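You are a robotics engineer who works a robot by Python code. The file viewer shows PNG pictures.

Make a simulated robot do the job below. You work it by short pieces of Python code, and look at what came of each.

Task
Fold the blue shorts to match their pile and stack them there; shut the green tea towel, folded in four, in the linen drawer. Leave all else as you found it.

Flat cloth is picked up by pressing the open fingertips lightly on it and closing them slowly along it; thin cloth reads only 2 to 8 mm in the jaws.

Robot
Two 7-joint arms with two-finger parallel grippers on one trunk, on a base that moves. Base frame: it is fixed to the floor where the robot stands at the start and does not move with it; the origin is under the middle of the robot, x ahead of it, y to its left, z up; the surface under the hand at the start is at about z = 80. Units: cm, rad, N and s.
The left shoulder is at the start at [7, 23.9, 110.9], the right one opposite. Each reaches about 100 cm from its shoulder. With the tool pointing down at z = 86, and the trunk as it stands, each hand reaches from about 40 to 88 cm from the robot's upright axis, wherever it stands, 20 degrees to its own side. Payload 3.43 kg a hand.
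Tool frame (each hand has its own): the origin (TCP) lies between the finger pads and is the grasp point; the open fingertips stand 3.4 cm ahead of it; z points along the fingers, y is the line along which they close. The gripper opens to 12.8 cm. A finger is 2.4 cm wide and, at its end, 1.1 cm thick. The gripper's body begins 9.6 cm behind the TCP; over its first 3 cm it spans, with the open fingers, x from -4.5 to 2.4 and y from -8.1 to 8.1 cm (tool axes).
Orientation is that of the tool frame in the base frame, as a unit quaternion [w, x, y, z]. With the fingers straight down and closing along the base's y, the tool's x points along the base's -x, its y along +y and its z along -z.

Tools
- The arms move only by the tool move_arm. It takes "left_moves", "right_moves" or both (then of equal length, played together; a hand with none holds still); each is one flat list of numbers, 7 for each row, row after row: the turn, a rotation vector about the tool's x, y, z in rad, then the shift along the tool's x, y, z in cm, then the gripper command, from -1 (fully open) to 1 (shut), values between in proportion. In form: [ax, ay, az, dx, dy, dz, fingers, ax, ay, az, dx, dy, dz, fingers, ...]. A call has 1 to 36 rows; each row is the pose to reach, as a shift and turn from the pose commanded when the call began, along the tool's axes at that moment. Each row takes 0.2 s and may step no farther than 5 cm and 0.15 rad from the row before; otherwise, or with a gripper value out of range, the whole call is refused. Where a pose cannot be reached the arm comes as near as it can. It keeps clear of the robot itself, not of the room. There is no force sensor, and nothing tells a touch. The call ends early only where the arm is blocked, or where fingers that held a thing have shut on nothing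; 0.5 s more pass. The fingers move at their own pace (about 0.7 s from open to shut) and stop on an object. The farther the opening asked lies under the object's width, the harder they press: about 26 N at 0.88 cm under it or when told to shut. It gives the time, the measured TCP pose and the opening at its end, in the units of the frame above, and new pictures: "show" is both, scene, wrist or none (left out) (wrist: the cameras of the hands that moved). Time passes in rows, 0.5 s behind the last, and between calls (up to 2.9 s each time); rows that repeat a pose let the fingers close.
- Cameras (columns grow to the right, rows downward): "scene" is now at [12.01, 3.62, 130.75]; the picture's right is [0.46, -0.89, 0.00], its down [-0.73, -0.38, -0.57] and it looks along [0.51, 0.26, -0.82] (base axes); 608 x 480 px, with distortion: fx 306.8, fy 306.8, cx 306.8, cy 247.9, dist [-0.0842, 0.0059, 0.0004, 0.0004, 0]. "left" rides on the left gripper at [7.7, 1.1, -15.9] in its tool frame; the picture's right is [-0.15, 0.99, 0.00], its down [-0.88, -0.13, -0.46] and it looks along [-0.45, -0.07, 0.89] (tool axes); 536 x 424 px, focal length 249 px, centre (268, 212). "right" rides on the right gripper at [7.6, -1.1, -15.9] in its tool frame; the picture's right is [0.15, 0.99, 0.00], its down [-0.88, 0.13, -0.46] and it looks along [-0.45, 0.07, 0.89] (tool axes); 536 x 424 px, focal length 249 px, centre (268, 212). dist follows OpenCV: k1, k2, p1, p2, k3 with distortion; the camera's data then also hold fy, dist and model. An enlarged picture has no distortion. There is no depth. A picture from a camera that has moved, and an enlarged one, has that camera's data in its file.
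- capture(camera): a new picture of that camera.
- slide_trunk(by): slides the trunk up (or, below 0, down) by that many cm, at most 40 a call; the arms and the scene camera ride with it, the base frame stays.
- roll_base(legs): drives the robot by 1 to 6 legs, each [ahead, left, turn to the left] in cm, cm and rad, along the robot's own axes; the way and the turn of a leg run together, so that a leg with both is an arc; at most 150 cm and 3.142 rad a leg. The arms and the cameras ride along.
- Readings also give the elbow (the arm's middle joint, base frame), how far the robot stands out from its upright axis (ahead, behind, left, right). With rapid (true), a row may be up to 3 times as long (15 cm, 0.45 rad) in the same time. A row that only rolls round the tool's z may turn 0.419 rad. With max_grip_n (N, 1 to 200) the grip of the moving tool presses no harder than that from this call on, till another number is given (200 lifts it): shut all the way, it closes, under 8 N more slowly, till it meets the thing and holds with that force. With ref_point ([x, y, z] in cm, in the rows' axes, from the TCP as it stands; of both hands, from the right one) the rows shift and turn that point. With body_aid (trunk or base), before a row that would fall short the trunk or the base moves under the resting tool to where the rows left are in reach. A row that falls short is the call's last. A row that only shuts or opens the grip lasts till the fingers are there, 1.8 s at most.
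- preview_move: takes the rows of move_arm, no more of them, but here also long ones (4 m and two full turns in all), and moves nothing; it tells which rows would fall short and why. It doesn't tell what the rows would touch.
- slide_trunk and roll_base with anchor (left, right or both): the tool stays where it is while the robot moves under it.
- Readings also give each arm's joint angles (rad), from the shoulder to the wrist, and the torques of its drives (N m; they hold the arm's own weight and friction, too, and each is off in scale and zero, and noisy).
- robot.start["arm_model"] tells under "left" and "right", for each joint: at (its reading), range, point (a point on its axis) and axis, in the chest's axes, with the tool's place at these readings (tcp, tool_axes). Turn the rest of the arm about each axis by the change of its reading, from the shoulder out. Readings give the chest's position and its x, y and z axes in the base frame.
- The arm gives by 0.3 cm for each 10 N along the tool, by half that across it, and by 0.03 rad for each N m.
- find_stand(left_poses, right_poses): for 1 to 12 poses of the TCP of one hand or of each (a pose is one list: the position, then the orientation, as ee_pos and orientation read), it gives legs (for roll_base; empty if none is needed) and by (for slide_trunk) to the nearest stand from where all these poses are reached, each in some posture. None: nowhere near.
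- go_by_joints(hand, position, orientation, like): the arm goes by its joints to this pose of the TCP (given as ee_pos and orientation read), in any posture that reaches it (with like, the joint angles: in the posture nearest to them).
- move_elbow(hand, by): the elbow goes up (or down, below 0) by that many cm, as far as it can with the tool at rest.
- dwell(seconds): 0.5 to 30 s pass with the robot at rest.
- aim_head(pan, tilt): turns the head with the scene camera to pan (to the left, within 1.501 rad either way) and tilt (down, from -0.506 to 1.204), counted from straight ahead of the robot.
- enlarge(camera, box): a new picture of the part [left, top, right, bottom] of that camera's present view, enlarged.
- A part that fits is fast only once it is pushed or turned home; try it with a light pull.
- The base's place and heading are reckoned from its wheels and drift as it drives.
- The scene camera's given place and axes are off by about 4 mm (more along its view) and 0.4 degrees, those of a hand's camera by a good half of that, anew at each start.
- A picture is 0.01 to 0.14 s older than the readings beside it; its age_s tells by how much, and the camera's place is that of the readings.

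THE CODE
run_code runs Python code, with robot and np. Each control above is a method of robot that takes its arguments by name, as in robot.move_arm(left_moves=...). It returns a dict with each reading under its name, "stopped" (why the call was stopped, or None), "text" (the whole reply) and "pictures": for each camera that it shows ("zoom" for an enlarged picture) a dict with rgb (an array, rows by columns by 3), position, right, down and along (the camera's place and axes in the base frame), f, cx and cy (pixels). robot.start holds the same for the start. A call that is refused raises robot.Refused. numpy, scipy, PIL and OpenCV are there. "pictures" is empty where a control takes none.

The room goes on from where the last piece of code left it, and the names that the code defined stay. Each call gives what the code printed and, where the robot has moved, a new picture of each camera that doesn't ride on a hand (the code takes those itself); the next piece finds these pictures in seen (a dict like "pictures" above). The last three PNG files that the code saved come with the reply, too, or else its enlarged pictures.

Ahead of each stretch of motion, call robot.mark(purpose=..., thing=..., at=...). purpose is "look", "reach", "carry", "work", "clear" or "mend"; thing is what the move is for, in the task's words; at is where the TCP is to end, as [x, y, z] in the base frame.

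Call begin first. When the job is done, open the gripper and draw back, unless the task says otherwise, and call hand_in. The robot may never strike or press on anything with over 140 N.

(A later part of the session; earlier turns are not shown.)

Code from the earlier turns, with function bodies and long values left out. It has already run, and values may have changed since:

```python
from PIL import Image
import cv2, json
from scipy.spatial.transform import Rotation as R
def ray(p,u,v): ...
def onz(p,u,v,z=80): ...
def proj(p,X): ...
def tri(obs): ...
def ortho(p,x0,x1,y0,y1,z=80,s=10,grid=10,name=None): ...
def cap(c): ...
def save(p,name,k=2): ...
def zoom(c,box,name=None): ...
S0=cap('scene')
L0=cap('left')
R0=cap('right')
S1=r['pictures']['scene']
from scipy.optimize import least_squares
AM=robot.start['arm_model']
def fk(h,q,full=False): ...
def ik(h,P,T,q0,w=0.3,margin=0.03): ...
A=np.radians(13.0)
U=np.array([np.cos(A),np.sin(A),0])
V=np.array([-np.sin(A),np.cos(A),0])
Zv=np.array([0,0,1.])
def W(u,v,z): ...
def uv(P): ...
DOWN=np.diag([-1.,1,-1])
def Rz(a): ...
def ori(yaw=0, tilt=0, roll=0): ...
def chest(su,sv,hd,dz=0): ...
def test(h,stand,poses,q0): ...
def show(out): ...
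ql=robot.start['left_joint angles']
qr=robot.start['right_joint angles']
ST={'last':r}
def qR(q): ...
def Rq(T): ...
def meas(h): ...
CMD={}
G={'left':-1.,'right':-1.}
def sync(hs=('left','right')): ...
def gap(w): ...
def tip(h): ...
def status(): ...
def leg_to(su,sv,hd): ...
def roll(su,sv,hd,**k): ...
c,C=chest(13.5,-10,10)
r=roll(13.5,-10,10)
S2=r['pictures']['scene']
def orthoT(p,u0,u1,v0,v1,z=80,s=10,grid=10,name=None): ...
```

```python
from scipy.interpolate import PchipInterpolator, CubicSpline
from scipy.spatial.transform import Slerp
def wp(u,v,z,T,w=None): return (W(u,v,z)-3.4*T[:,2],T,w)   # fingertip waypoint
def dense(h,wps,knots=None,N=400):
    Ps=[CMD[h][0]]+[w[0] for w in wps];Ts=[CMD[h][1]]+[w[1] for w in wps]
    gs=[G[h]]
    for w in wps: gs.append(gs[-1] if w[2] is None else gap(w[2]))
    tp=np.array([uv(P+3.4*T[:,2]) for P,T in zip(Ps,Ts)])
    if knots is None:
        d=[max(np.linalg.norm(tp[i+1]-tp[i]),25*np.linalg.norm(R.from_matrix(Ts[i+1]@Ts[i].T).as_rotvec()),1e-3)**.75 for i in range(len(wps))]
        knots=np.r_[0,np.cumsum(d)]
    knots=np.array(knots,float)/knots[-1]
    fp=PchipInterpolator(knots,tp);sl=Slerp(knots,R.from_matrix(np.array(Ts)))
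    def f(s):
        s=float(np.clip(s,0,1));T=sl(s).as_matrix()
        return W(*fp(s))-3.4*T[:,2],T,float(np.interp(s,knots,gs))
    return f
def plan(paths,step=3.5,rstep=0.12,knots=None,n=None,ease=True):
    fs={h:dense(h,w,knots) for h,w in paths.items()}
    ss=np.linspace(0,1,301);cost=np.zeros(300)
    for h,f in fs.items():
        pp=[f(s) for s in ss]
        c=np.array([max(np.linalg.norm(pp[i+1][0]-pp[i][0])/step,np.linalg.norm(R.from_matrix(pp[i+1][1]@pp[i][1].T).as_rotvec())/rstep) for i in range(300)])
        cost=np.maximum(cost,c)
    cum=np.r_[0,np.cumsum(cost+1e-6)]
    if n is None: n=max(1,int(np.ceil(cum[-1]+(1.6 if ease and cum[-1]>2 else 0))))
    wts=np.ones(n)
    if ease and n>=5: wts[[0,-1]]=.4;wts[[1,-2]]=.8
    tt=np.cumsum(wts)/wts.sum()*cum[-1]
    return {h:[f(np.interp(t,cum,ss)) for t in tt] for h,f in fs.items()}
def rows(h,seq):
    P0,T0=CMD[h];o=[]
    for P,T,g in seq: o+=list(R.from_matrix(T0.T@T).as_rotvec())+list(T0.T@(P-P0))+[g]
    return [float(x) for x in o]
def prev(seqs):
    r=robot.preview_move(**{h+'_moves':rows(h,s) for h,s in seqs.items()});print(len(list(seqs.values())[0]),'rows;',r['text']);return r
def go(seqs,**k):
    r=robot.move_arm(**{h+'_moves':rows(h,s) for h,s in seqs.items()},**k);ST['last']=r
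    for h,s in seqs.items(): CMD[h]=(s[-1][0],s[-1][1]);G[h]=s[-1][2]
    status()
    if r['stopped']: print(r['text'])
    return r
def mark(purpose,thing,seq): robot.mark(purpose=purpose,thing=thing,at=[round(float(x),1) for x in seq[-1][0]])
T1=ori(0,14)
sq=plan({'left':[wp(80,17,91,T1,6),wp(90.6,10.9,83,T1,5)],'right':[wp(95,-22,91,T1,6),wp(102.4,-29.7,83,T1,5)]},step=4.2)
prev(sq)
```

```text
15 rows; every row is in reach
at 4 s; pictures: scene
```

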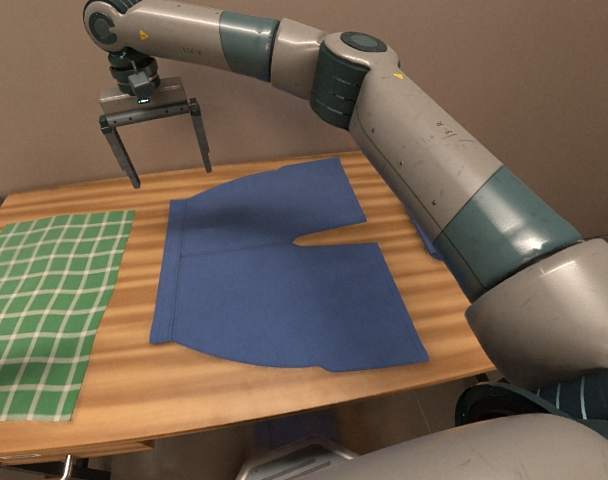

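```python
mark('reach','blue shorts',sq['right'])
r=go(sq,show='wrist')
L1=r['pictures']['left'];R1=r['pictures']['right']
def side(ps,name,k=1.5):
    ims=[np.array(Image.fromarray(p['rgb']).resize((int(p['rgb'].shape[1]*k),int(p['rgb'].shape[0]*k)),Image.LANCZOS)) for p in ps]
    H=max(i.shape[0] for i in ims)
    Image.fromarray(np.hstack([np.pad(i,((0,H-i.shape[0]),(0,4),(0,0))) for i in ims])).save(name)
side([L1,R1],'w.png')
a=orthoT(L1,78,104,-4,26,s=22,grid=2);b=orthoT(R1,88,114,-44,-14,s=22,grid=2)
Image.fromarray(np.hstack([a,b])).save('o0.png')
```

```text
t 8.1 stopped None
left tip uvz [90.57 10.9  83.16] dev [-0.04 -0.02  0.16] 0.007 w 5.08 q [ 1.44  0.24 -1.35  1.14  1.21 -1.5   0.7 ] el [ 56.  30. 106.]
right tip uvz [102.35 -29.8   83.  ] dev [-0.04 -0.1   0.  ] 0.003 w 5.08 q [ 1.52  0.54 -1.5   0.9  -1.76  1.37 -2.6 ] el [ 65. -44. 110.]
base [12.7 -9.6  0. ] 9.8 chest z 111.13
at 8 s; pictures: scene, w.png, o0.png
```

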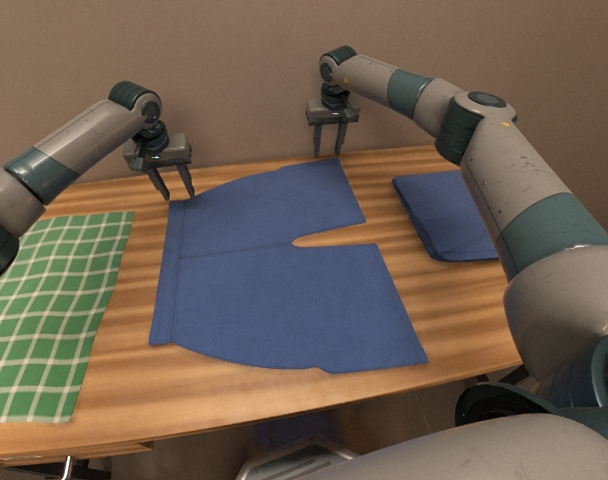

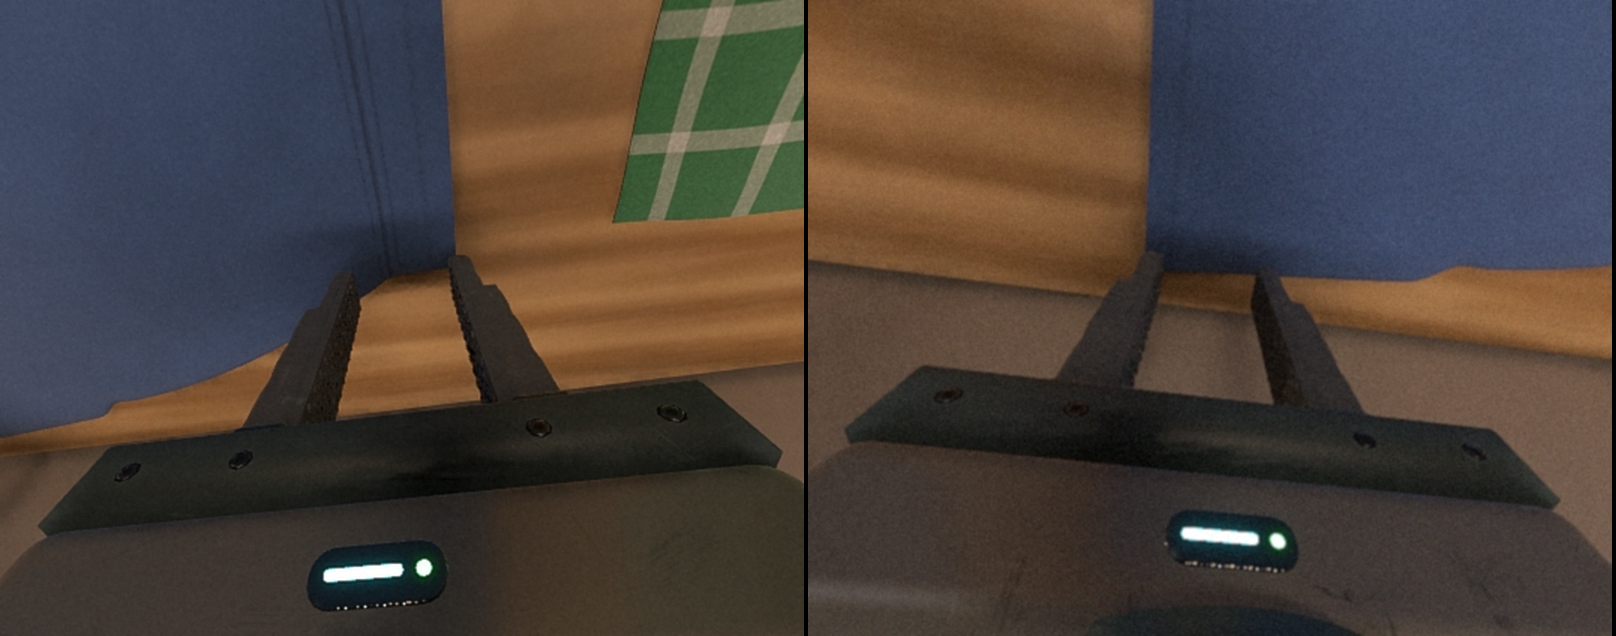

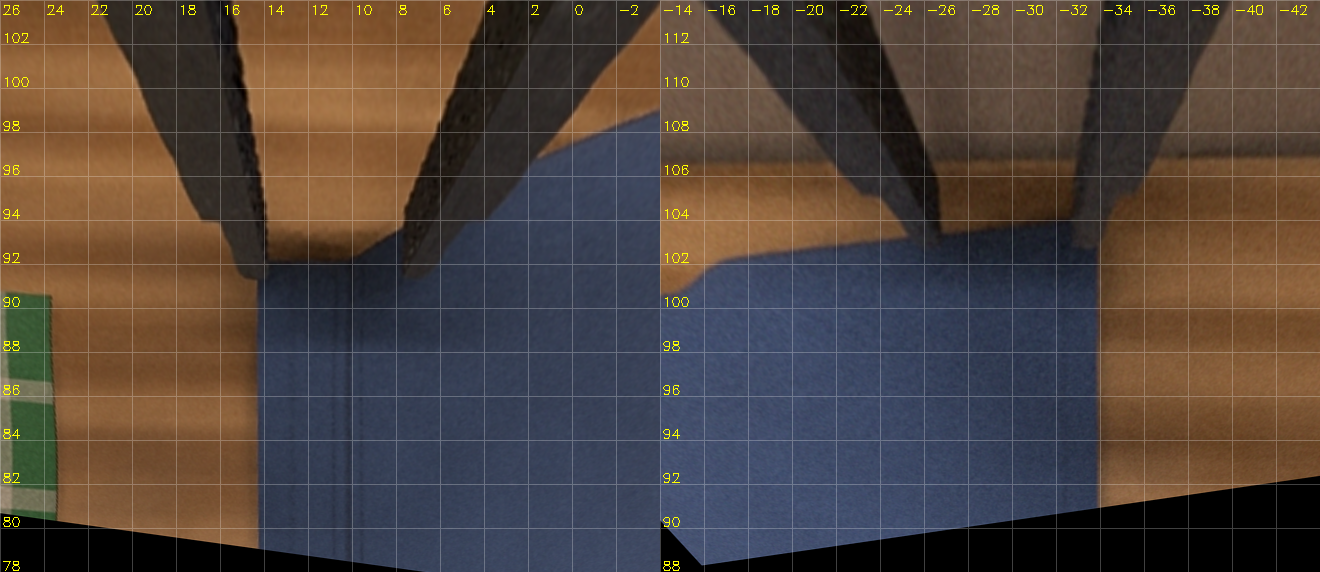

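```python
sq=plan({'left':[wp(90.8,10.5,80.0,T1)],'right':[wp(102.5,-29.9,80.0,T1)]},step=0.9)
mark('reach','blue shorts',sq['right'])
tq0={h:np.array(ST['last'][h+'_joint torques']) for h in G}
r=go(sq,show='wrist')
for h in G: print(h,tq0[h],r[h+'_joint torques'])
side([r['pictures']['left'],r['pictures']['right']],'w.png')
```

```text
t 10.2 stopped None
left tip uvz [90.74 10.46 80.53] dev [-0.07 -0.05  0.53] 0.006 w 4.97 q [ 1.42  0.23 -1.39  1.11  1.22 -1.45  0.7 ] el [ 56.  29. 105.]
right tip uvz [102.39 -29.94  80.56] dev [-0.12 -0.04  0.56] 0.004 w 4.79 q [ 1.49  0.53 -1.5   0.89 -1.77  1.33 -2.6 ] el [ 65. -44. 108.]
base [12.7 -9.6  0. ] 9.8 chest z 110.93
left [24.87 -0.19 12.05  3.96 -0.06  0.21  0.07] [20.77, -0.26, 8.5, 3.14, 0.2, 0.02, 0.14]
right [31.45  1.55  7.89  2.89 -0.11 -0.07  0.07] [24.59, -0.16, 5.74, 2.48, 0.13, 0.02, 0.06]
at 10 s; pictures: scene, w.png
```

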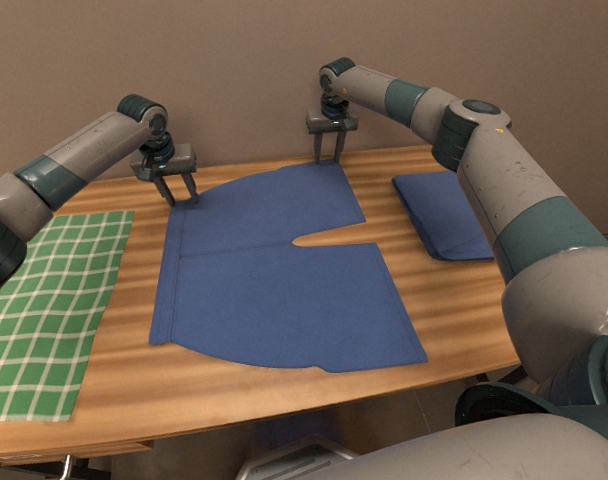

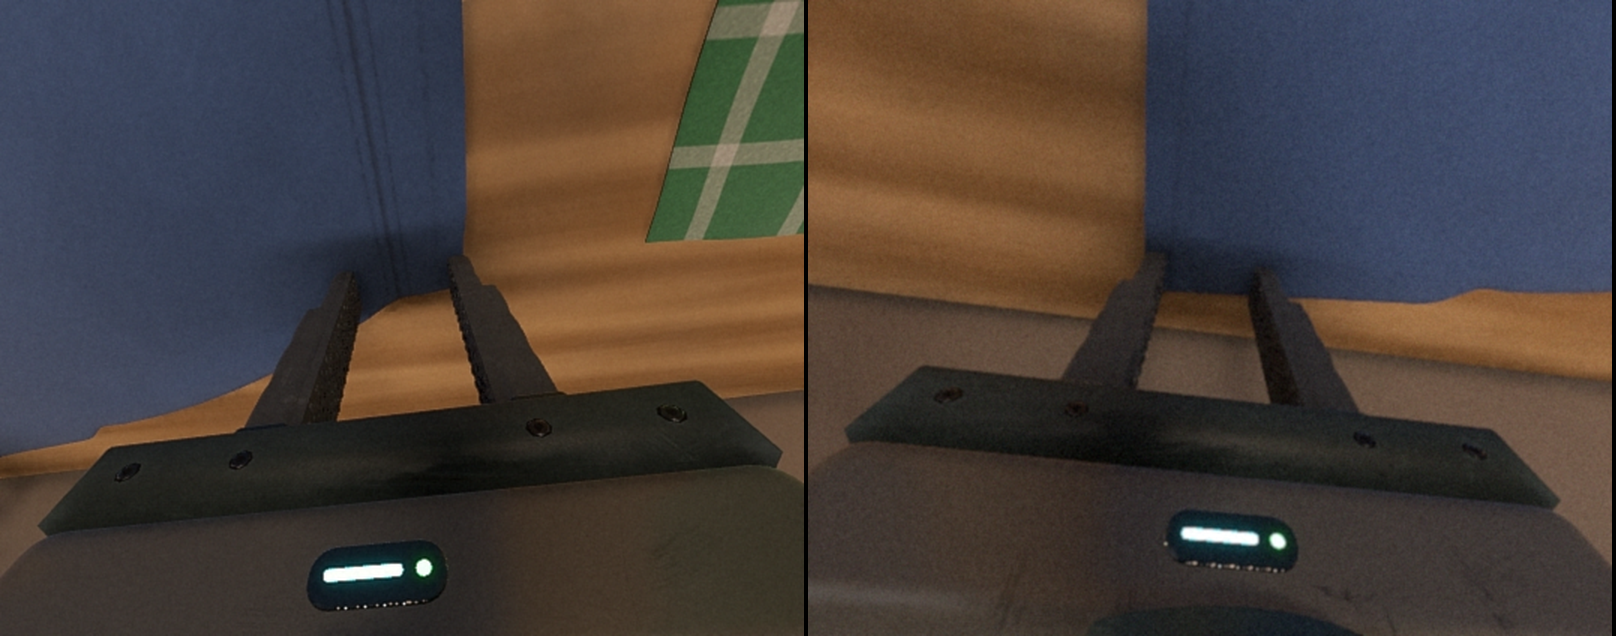

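```python
def pinch(h,w0,shift,dz=0.0,ws=None):
    # shift: unit vector (base) along which the hand follows the closing
    P,T=CMD[h]
    if ws is None: ws=list(np.arange(w0-0.6,1.25,-0.6))
    seq=[(P+shift*(w0-w)/2+Zv*dz*min(1,(i+1)/2),T,gap(w)) for i,w in enumerate(ws)]
    e=P+shift*(w0-0.6)/2+Zv*dz
    return seq+[(e,T,1.),(e,T,1.)]
sq={'left':pinch('left',5,-V,0.15),'right':pinch('right',5,V,0.15)}
mark('work','blue shorts',sq['right'])
r=go(sq,show='wrist')
side([r['pictures']['left'],r['pictures']['right']],'w.png')
side([zoom('scene',[140,160,220,230]),zoom('scene',[290,120,370,190])],'z.png',1.2)
```

```text
t 12.3 stopped None
left tip uvz [90.77  8.37 80.55] dev [-0.04  0.05  0.4 ] 0.006 w 1.04 q [ 1.42  0.2  -1.39  1.1   1.2  -1.46  0.72] el [ 56.  28. 105.]
right tip uvz [102.42 -27.86  80.57] dev [-0.09 -0.17  0.42] 0.005 w 0.9 q [ 1.49  0.5  -1.5   0.88 -1.78  1.33 -2.57] el [ 65. -43. 108.]
base [12.7 -9.6  0. ] 9.8 chest z 110.92
at 12 s; pictures: scene, w.png, z.png
```

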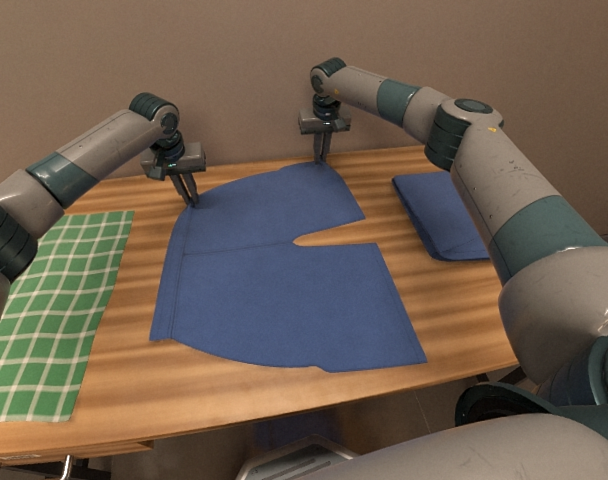

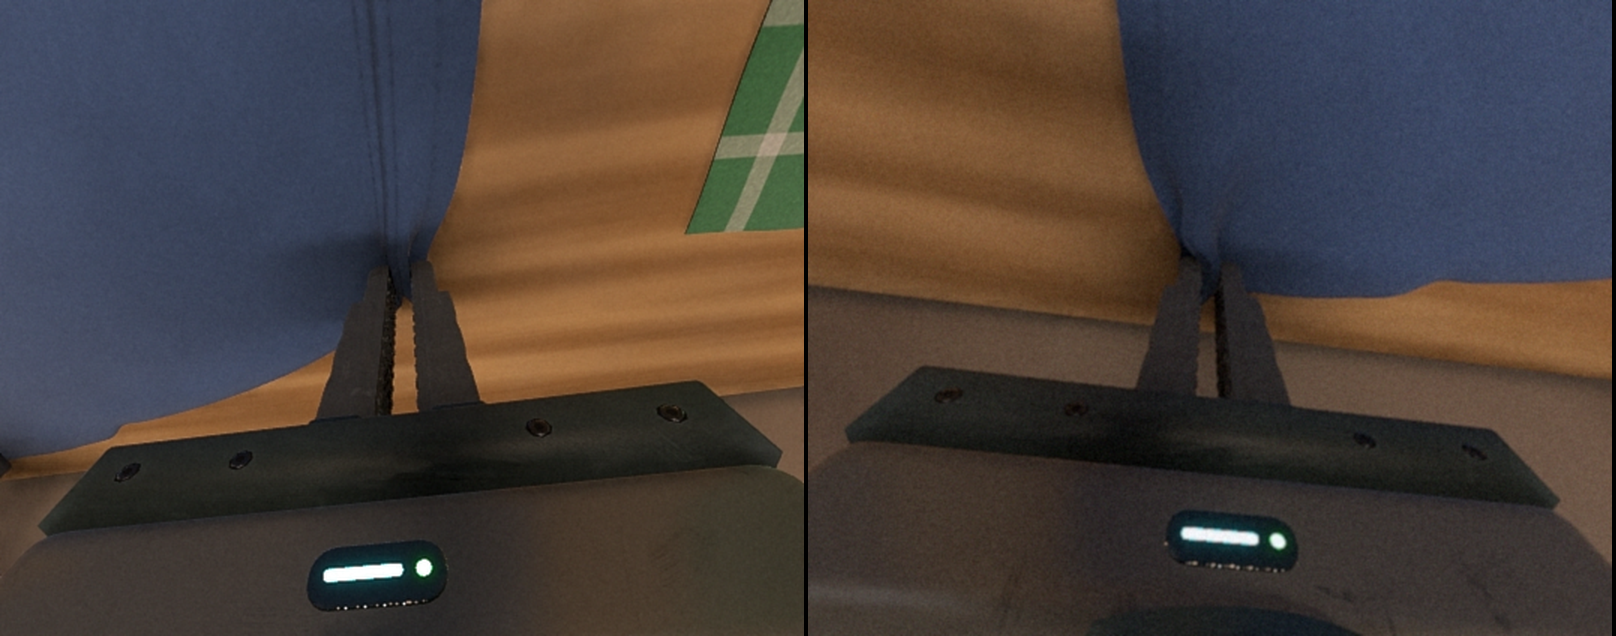

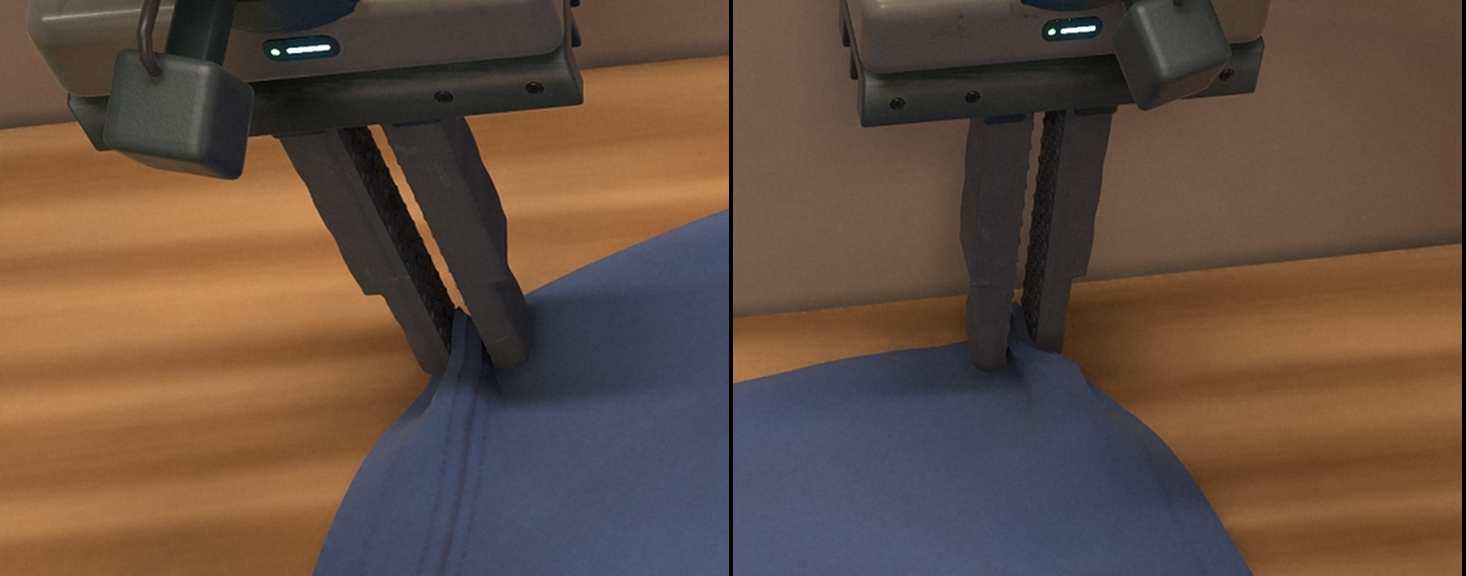

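```python
S3=seen['scene']
a=orthoT(S3,30,115,-85,35,name='o0.png')
ql=ST['last']['left_joint angles'];qr=ST['last']['right_joint angles']
def tp(u,v,z,T): return wp(u,v,z,T)[:2]
for stand in [(-6,-9.6,10,0),(-8,-9.6,0,0),(-6,-9.6,0,10),(-4,-9.6,9.8,15)]:
    print(stand)
    show(test('right',stand,[tp(64,-27.9,104,ori(0,25)),tp(52,-27.9,94,ori(0,32)),tp(42.5,-27.9,82,ori(0,38))],qr))
    show(test('left',stand,[tp(64,8.4,94,ori(0,25)),tp(58,8.4,89,ori(0,32)),tp(54,8.4,82,ori(0,38))],ql))
```

```text
(-6, -9.6, 10, 0)
[ 1.79  0.86 -1.4   1.87 -1.73  1.69 -1.99] 0.0 0.0 [ 39. -57. 118.]
[ 1.64  1.   -1.44  2.43 -1.96  1.68 -1.58] 0.0 0.0 [ 36. -61. 113.]
[ 1.45  0.91 -1.72  2.48 -2.32  1.64 -1.36] 7.04 0.136 [ 38. -59. 107.]
[ 1.53  0.4  -1.31  1.65  1.17 -1.6   1.02] 0.0 0.0 [ 34.  35. 110.]
[ 1.41  0.5  -1.35  1.99  0.97 -1.59  1.23] 0.0 0.0 [ 31.  39. 106.]
[ 1.26  0.56 -1.43  2.17  0.69 -1.56  1.37] 0.0 0.0 [ 29.  41. 100.]
(-8, -9.6, 0, 0)
[ 1.78  0.6  -1.42  1.65 -1.75  1.61 -2.11] 0.0 0.0 [ 35. -55. 119.]
[ 1.63  0.76 -1.46  2.24 -2.    1.61 -1.69] 0.0 0.0 [ 32. -61. 113.]
[ 1.39  0.75 -1.65  2.48 -2.42  1.66 -1.42] 2.48 0.044 [ 31. -61. 105.]
[ 1.51  0.61 -1.29  1.74  1.18 -1.62  1.06] 0.0 0.0 [ 35.  36. 110.]
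[ 1.39  0.71 -1.32  2.07  0.98 -1.6   1.27] 0.0 0.0 [ 33.  40. 106.]
[ 1.23  0.76 -1.4   2.24  0.69 -1.57  1.42] 0.0 0.0 [ 30.  41. 101.]
(-6, -9.6, 0, 10)
[ 1.63  0.65 -1.45  1.81 -1.89  1.53 -2.  ] 0.0 0.0 [ 36. -57. 123.]
[ 1.42  0.77 -1.52  2.31 -2.24  1.58 -1.62] 0.0 0.0 [ 33. -61. 116.]
[ 1.1   0.77 -1.74  2.48 -2.81  1.66 -1.41] 0.65 0.006 [ 30. -61. 106.]
[ 1.35  0.65 -1.33  1.83  1.04 -1.53  1.13] 0.0 0.0 [ 36.  38. 114.]
[ 1.21  0.73 -1.38  2.1   0.78 -1.52  1.32] 0.0 0.0 [ 33.  40. 110.]
[ 1.04  0.76 -1.47  2.2   0.45 -1.48  1.45] 0.0 0.0 [ 30.  41. 105.]
(-4, -9.6, 9.8, 15)
[ 1.53  0.92 -1.45  2.04 -1.97  1.54 -1.87] 0.01 0.0 [ 40. -59. 125.]
[ 1.27  0.99 -1.55  2.47 -2.41  1.6  -1.5 ] 0.0 0.0 [ 37. -62. 118.]
[ 1.53  0.55 -2.54  2.48 -2.83  1.58 -0.66] 1.98 0.075 [ 47. -47. 122.]
[ 1.3   0.44 -1.39  1.73  0.96 -1.46  1.09] 0.0 0.0 [ 34.  37. 116.]
[ 1.16  0.53 -1.45  1.99  0.68 -1.46  1.27] 0.0 0.0 [ 30.  39. 111.]
[ 0.99  0.57 -1.54  2.06  0.37 -1.41  1.38] 0.0 0.0 [ 26.  40. 106.]
at 12 s; pictures: o0.png
```

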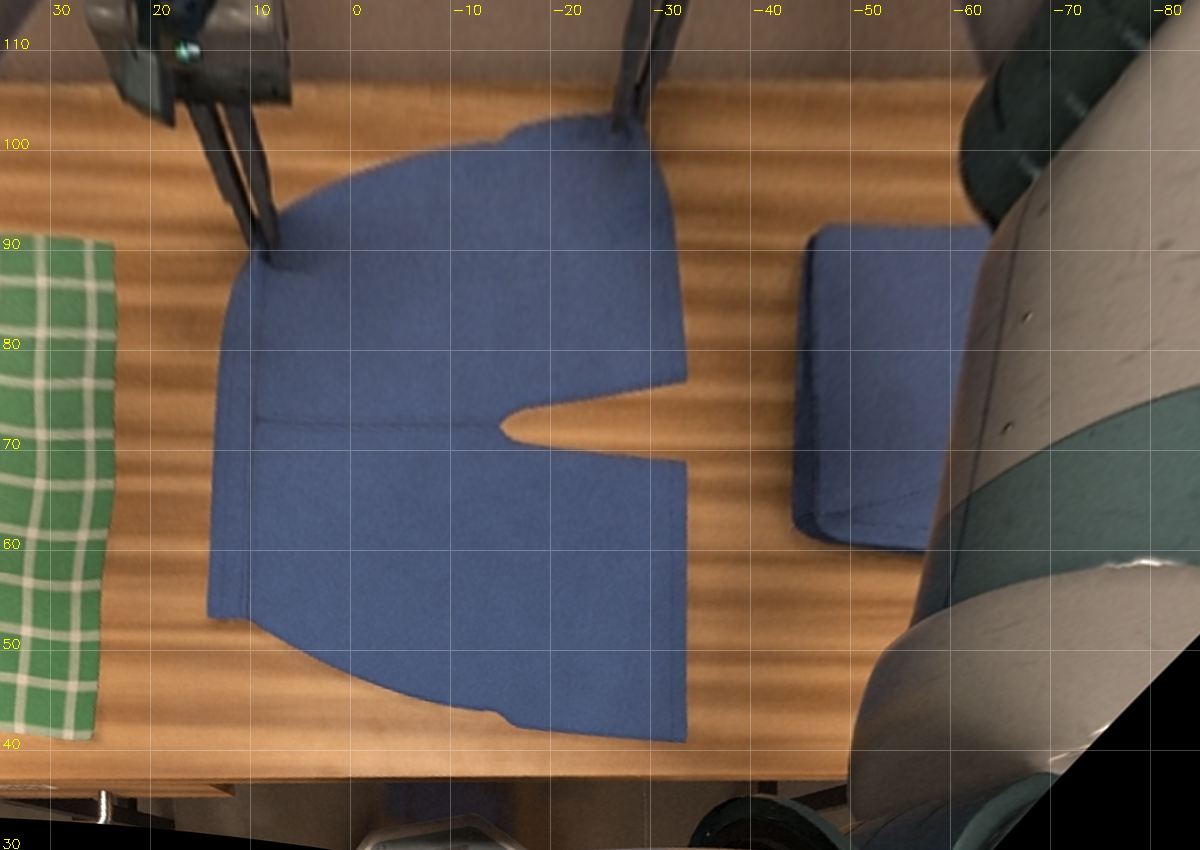

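```python
sq=plan({'left':[wp(89.6,8.4,84.5,T1),wp(83,8.4,92.5,T1)],'right':[wp(100.3,-27.8,87,T1),wp(87,-27.6,103,T1)]},step=2.6)
p=prev(sq)
mark('work','blue shorts',sq['right'])
r=go(sq,show='wrist')
side([r['pictures']['left'],r['pictures']['right']],'w.png')
save(cap('scene'),'s.png')
```

```text
13 rows; every row is in reach
t 15.4 stopped None
left tip uvz [82.99  8.33 92.61] dev [-0.02 -0.08  0.11] 0.006 w 1.01 q [ 1.56  0.33 -1.31  1.47  1.32 -1.68  0.92] el [ 55.  33. 111.]
right tip uvz [ 86.85 -27.74 102.97] dev [-0.16 -0.16 -0.03] 0.007 w 0.86 q [ 1.8   0.76 -1.41  1.56 -1.62  1.74 -2.18] el [ 60. -53. 118.]
base [12.7 -9.6  0. ] 9.8 chest z 110.54
at 16 s; pictures: scene, w.png, s.png
```

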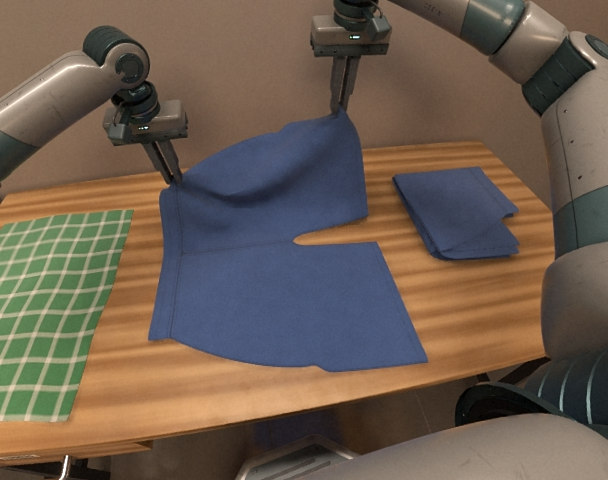

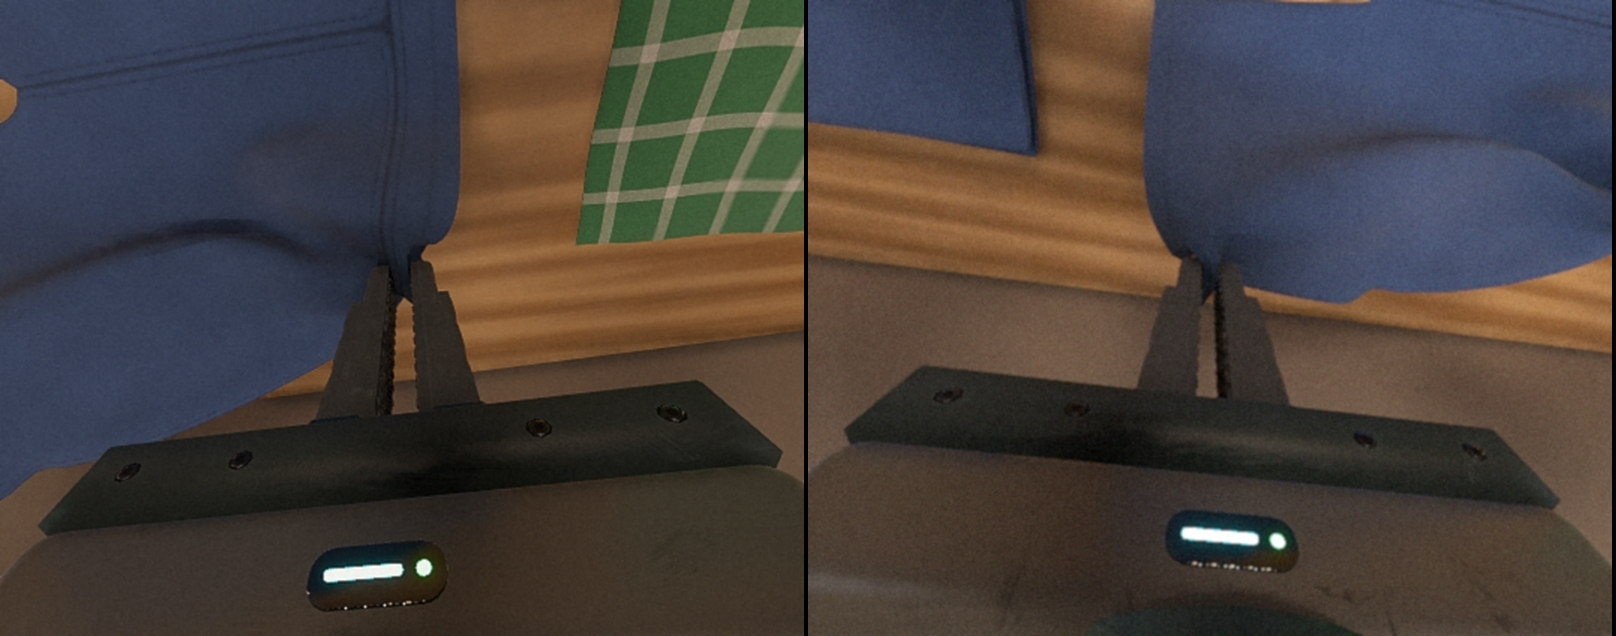

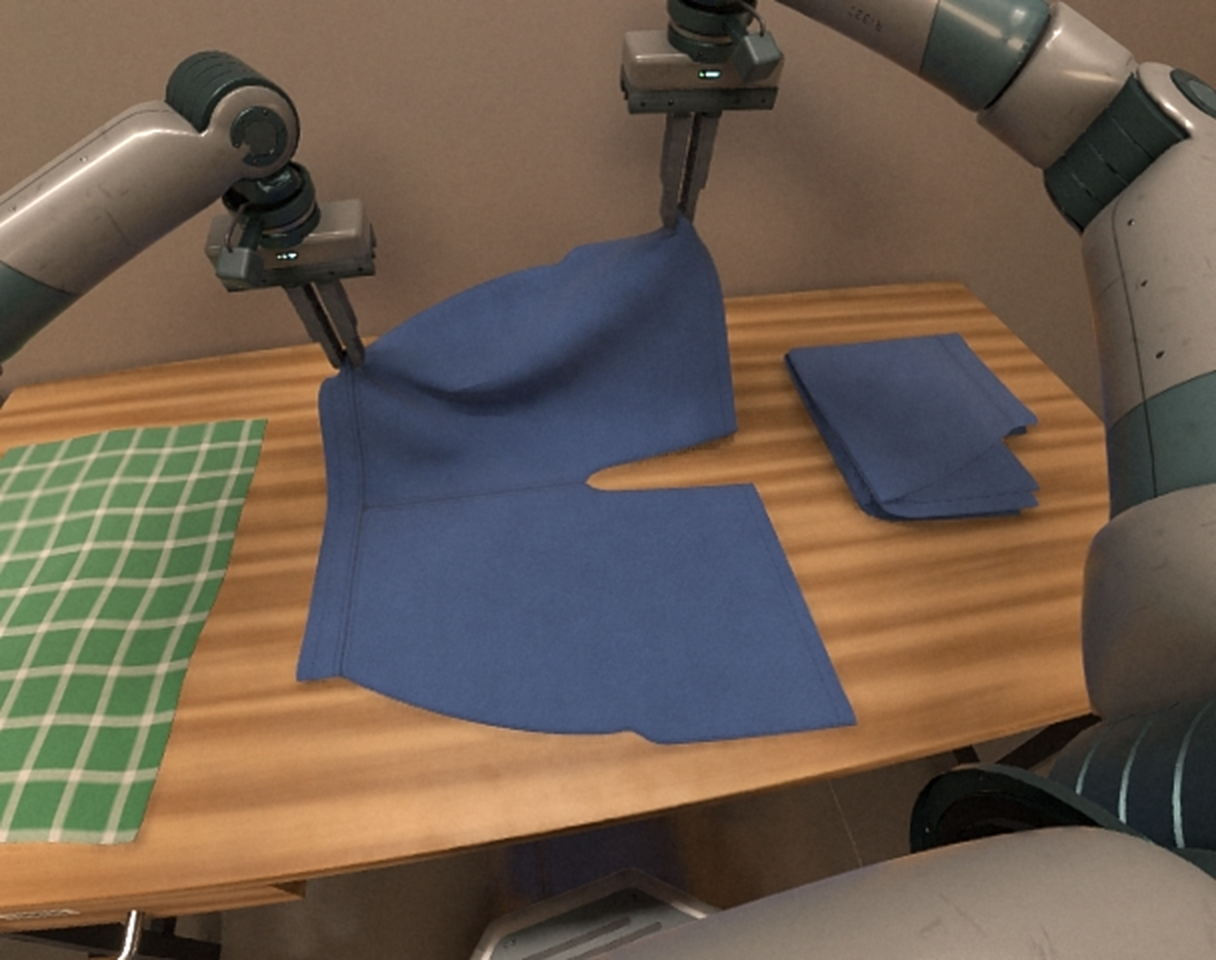

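```python
Zq=zoom('scene',[385,155,530,270],'zp.png')
a=orthoT(Zq,52,100,-80,-36,z=82.5,s=18,grid=2,name='o0.png')
Zq2=zoom('scene',[450,185,535,265],'zp2.png')
R2=r['pictures']['right']
print(uv(tri([(Zq,*proj(Zq,W(*[90,-46,82.5]))),(R2,(1035-808)/1.5,152/1.5)])[0]))
```

```text
[ 88.46200125 -44.90248378  83.65302854]
at 16 s; pictures: zp.png, o0.png, zp2.png
```

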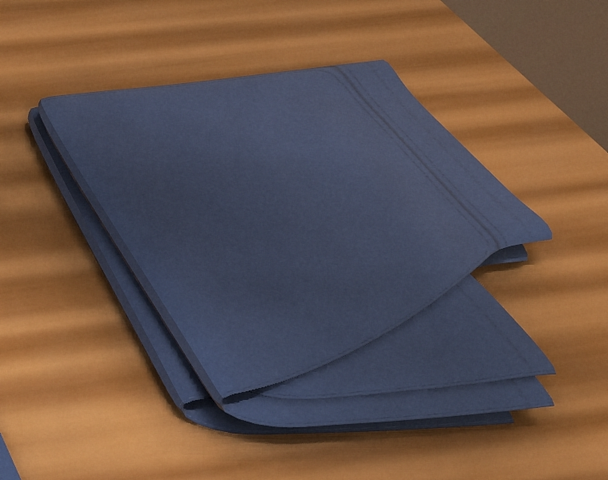

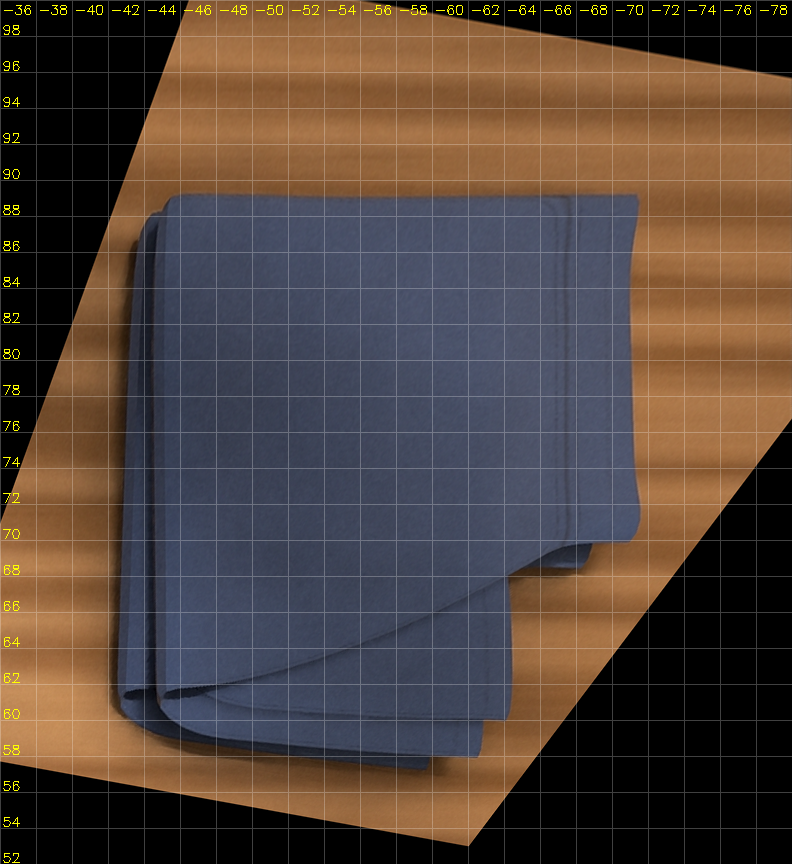

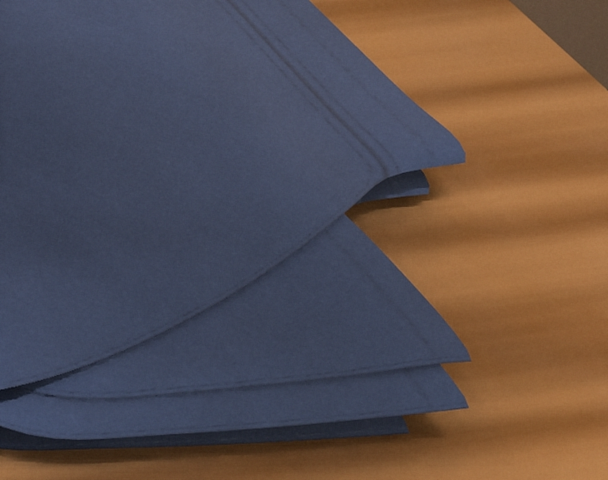

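```python
def base_for(mid_now,mid_new,hd):
    x,y,h0=ST['last']['robot x, y, heading'];th=A+np.radians(hd)-h0
    rel=W(*mid_now)-np.array([x,y,0]);rel[2]=0
    b=uv(W(*mid_new)-Rz(th)@rel);return b[0],b[1],hd
mid=(tip('left')+tip('right'))/2
st=base_for(mid,mid+[-24,0,0],0);print(st)
robot.mark(purpose='work',thing='blue shorts',at=W(60,-27.5,106).round(1).tolist())
r=roll(*st)
S4=r['pictures']['scene'];save(S4,'s.png')
a=orthoT(S4,30,115,-85,35,name='o0.png')
side([cap('left'),cap('right')],'w.png')
```

```text
(np.float64(-10.263117875140791), np.float64(2.7512024745728443), 0)
t 18.3 stopped None
left tip uvz [62.21  8.04 92.56] dev [0. 0. 0.] 0.0 w 1.01 q [ 1.56  0.33 -1.31  1.47  1.32 -1.68  0.92] el [ 38.  37. 111.]
right tip uvz [ 59.81 -28.19 102.91] dev [0. 0. 0.] 0.0 w 0.86 q [ 1.8   0.76 -1.41  1.56 -1.61  1.74 -2.18] el [ 29. -48. 118.]
base [-10.1   3.    0. ] 0.0 chest z 110.54
at 19 s; pictures: scene, s.png, o0.png, w.png
```

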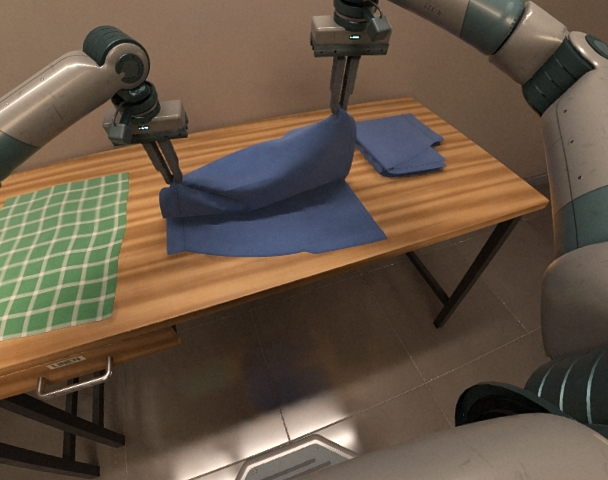

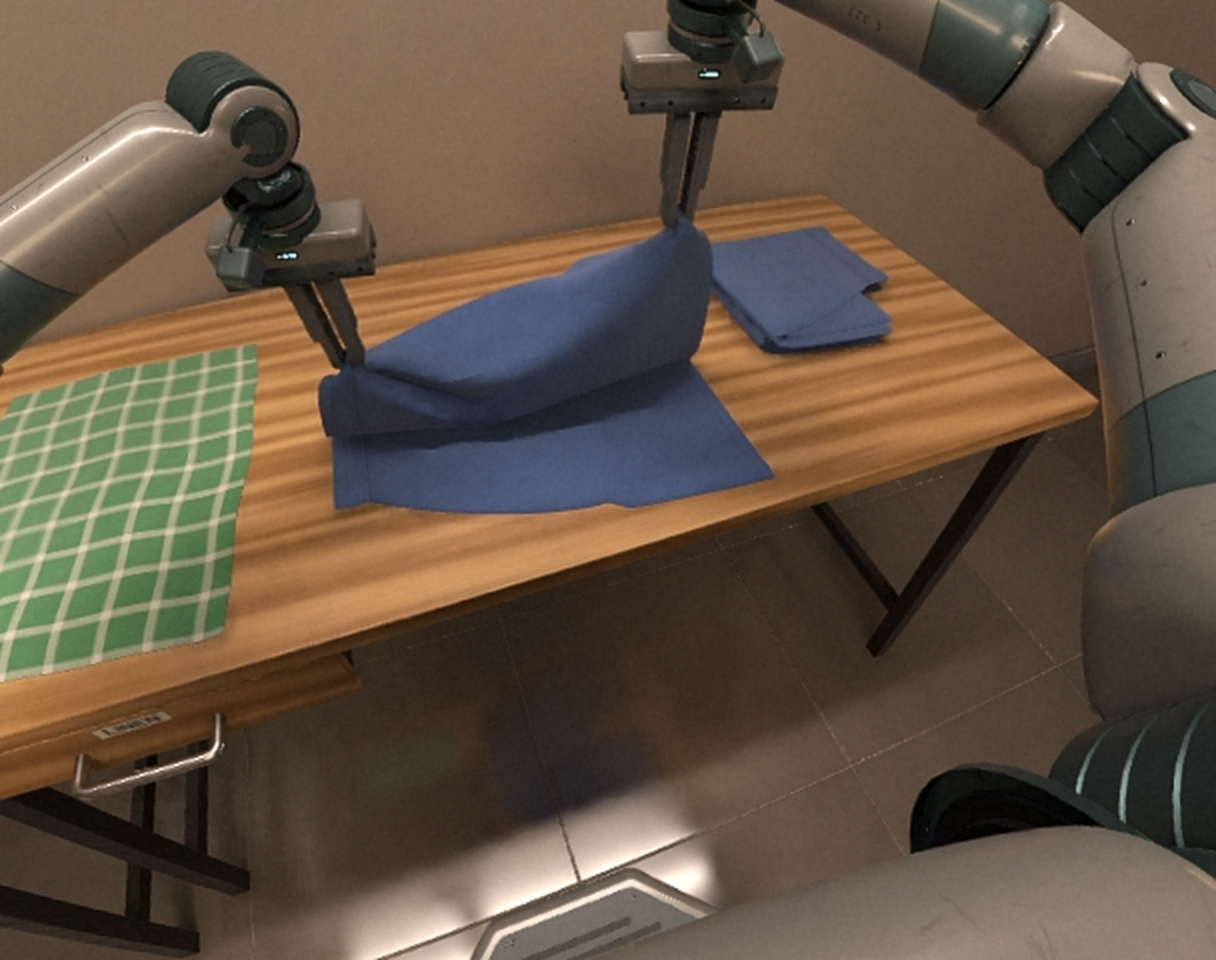

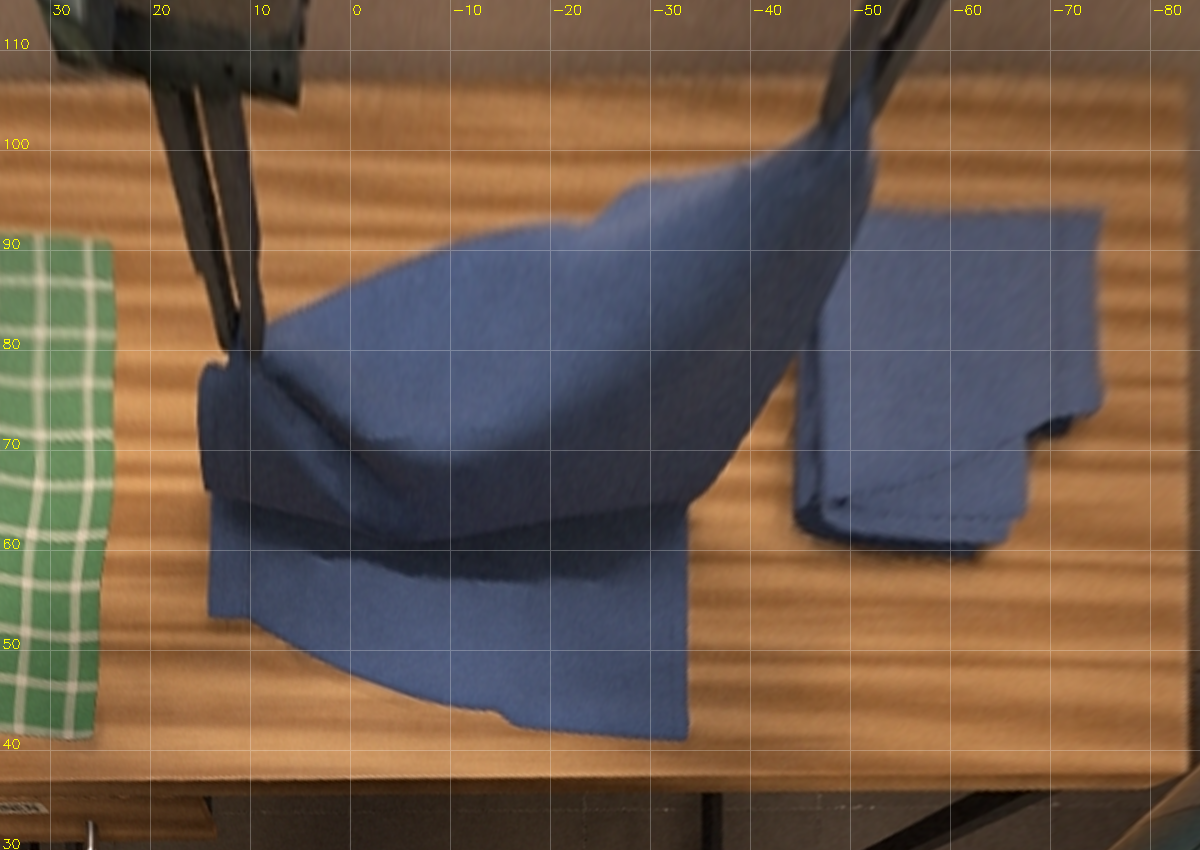

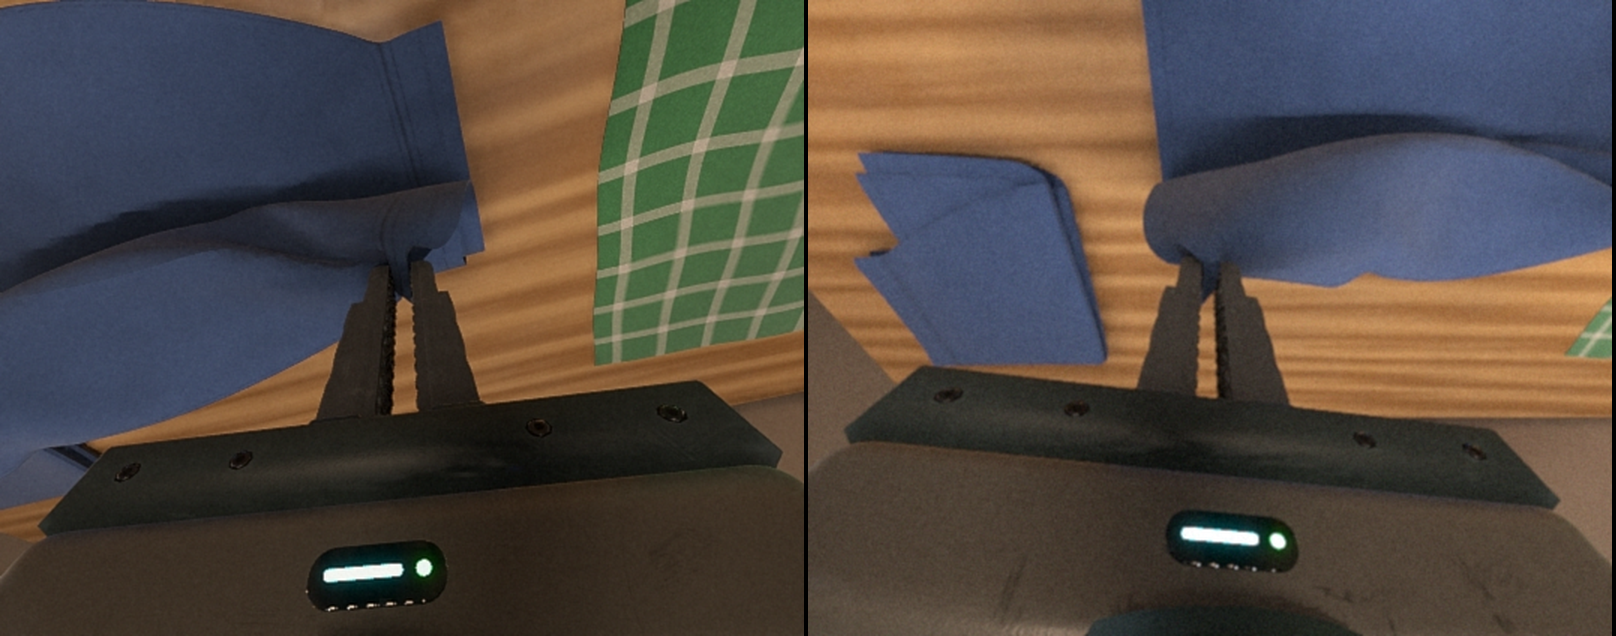

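```python
T2=ori(0,58)
sq=plan({'left':[wp(60.5,8.6,91.5,ori(-3,42)),wp(57.5,9,86,T2)],'right':[wp(54.5,-28.2,98,ori(-3,42)),wp(47,-28.4,87.5,T2)]},step=2.6,rstep=0.09)
p=prev(sq)
ql=ST['last']['left_joint angles'];qr=ST['last']['right_joint angles']
show(test('right',(-10.1,3,0,0),[s[:2] for s in sq['right']][1::2]+[tp(46,-28.4,83,T2)],qr))
show(test('left',(-10.1,3,0,0),[s[:2] for s in sq['left']][1::2]+[tp(57,9,83,T2)],ql))
```

```text
13 rows; right hand would fall short: row 11, 12, 13 (row 11: joint 4 at its end (1 is at the shoulder); short by 0.6 cm and 0.017 rad; the last pose is in reach with the trunk moved by 5.0 cm; with body_aid the robot looks for a place from which the rows are in reach)
[ 1.77  0.82 -1.41  1.68 -1.69  1.67 -2.14] 0.0 0.0 [ 27. -50. 118.]
[ 1.72  0.92 -1.41  1.93 -1.84  1.57 -2.05] 0.0 0.0 [ 24. -53. 116.]
[ 1.66  1.02 -1.42  2.15 -2.04  1.48 -1.95] 0.0 0.0 [ 21. -56. 114.]
[ 1.56  1.1  -1.45  2.33 -2.27  1.41 -1.85] 0.0 0.0 [ 19. -58. 111.]
[ 1.43  1.17 -1.5   2.46 -2.55  1.37 -1.74] 0.0 0.0 [ 16. -59. 108.]
[ 1.31  1.21 -1.58  2.48 -2.8   1.28 -1.67] 1.61 0.017 [ 14. -60. 106.]
[ 0.09  0.54 -0.04  2.48 -2.83  1.49 -2.7 ] 1.19 0.027 [  3. -43.  74.]
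[ 1.53  0.35 -1.32  1.53  1.25 -1.63  0.98] 0.0 0.0 [ 38.  38. 110.]
[ 1.51  0.39 -1.34  1.69  1.11 -1.59  1.11] 0.0 0.0 [ 37.  40. 109.]
[ 1.48  0.43 -1.36  1.83  0.95 -1.58  1.24] 0.0 0.0 [ 37.  42. 108.]
[ 1.43  0.45 -1.4   1.97  0.75 -1.6   1.38] 0.0 0.0 [ 36.  43. 106.]
[ 1.36  0.46 -1.46  2.07  0.53 -1.63  1.49] 0.0 0.0 [ 36.  43. 103.]
[ 1.3   0.46 -1.54  2.13  0.33 -1.66  1.57] 0.0 0.0 [ 35.  43. 101.]
[ 1.24  0.46 -1.59  2.12  0.22 -1.65  1.61] 0.0 0.0 [34. 43. 98.]
at 19 s; pictures: scene
```

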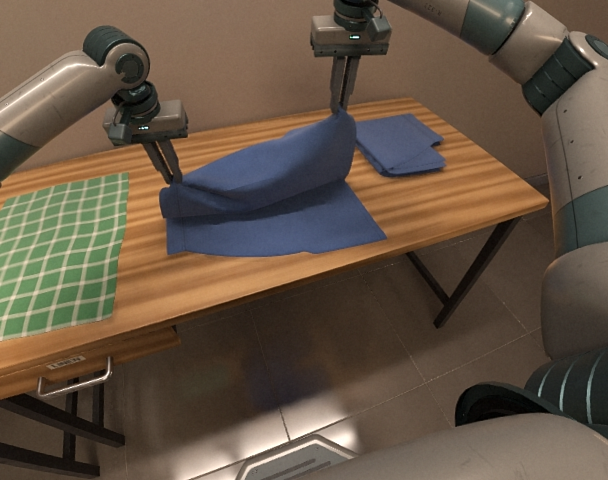

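```python
T2r=ori(3,48)
sq=plan({'left':[wp(60.5,8.6,91.5,ori(-3,42)),wp(57.5,9,86,T2)],'right':[wp(54.5,-28.2,98,ori(-2,40)),wp(47,-28.4,87.5,T2r)]},step=2.6,rstep=0.09)
p=prev(sq)
if 'every row' in p['text']:
    mark('work','blue shorts',sq['right'])
    r=go(sq,show='wrist')
    side([r['pictures']['left'],r['pictures']['right']],'w.png')
    side([zoom('scene',[130,150,290,290]),zoom('scene',[270,140,430,280])],'z.png',1.3)
```

```text
13 rows; every row is in reach
t 22.6 stopped None
left tip uvz [57.41  9.01 86.06] dev [-0.08  0.    0.07] 0.005 w 1.01 q [ 1.31  0.46 -1.57  2.16  0.3  -1.7   1.61] el [ 35.  43. 100.]
right tip uvz [ 46.96 -28.46  87.48] dev [-0.04 -0.07 -0.03] 0.003 w 0.86 q [ 1.36  1.24 -1.51  2.5  -2.54  1.29 -1.79] el [ 13. -61. 107.]
base [-10.1   3.    0. ] 0.0 chest z 110.52
at 23 s; pictures: scene, w.png, z.png
```

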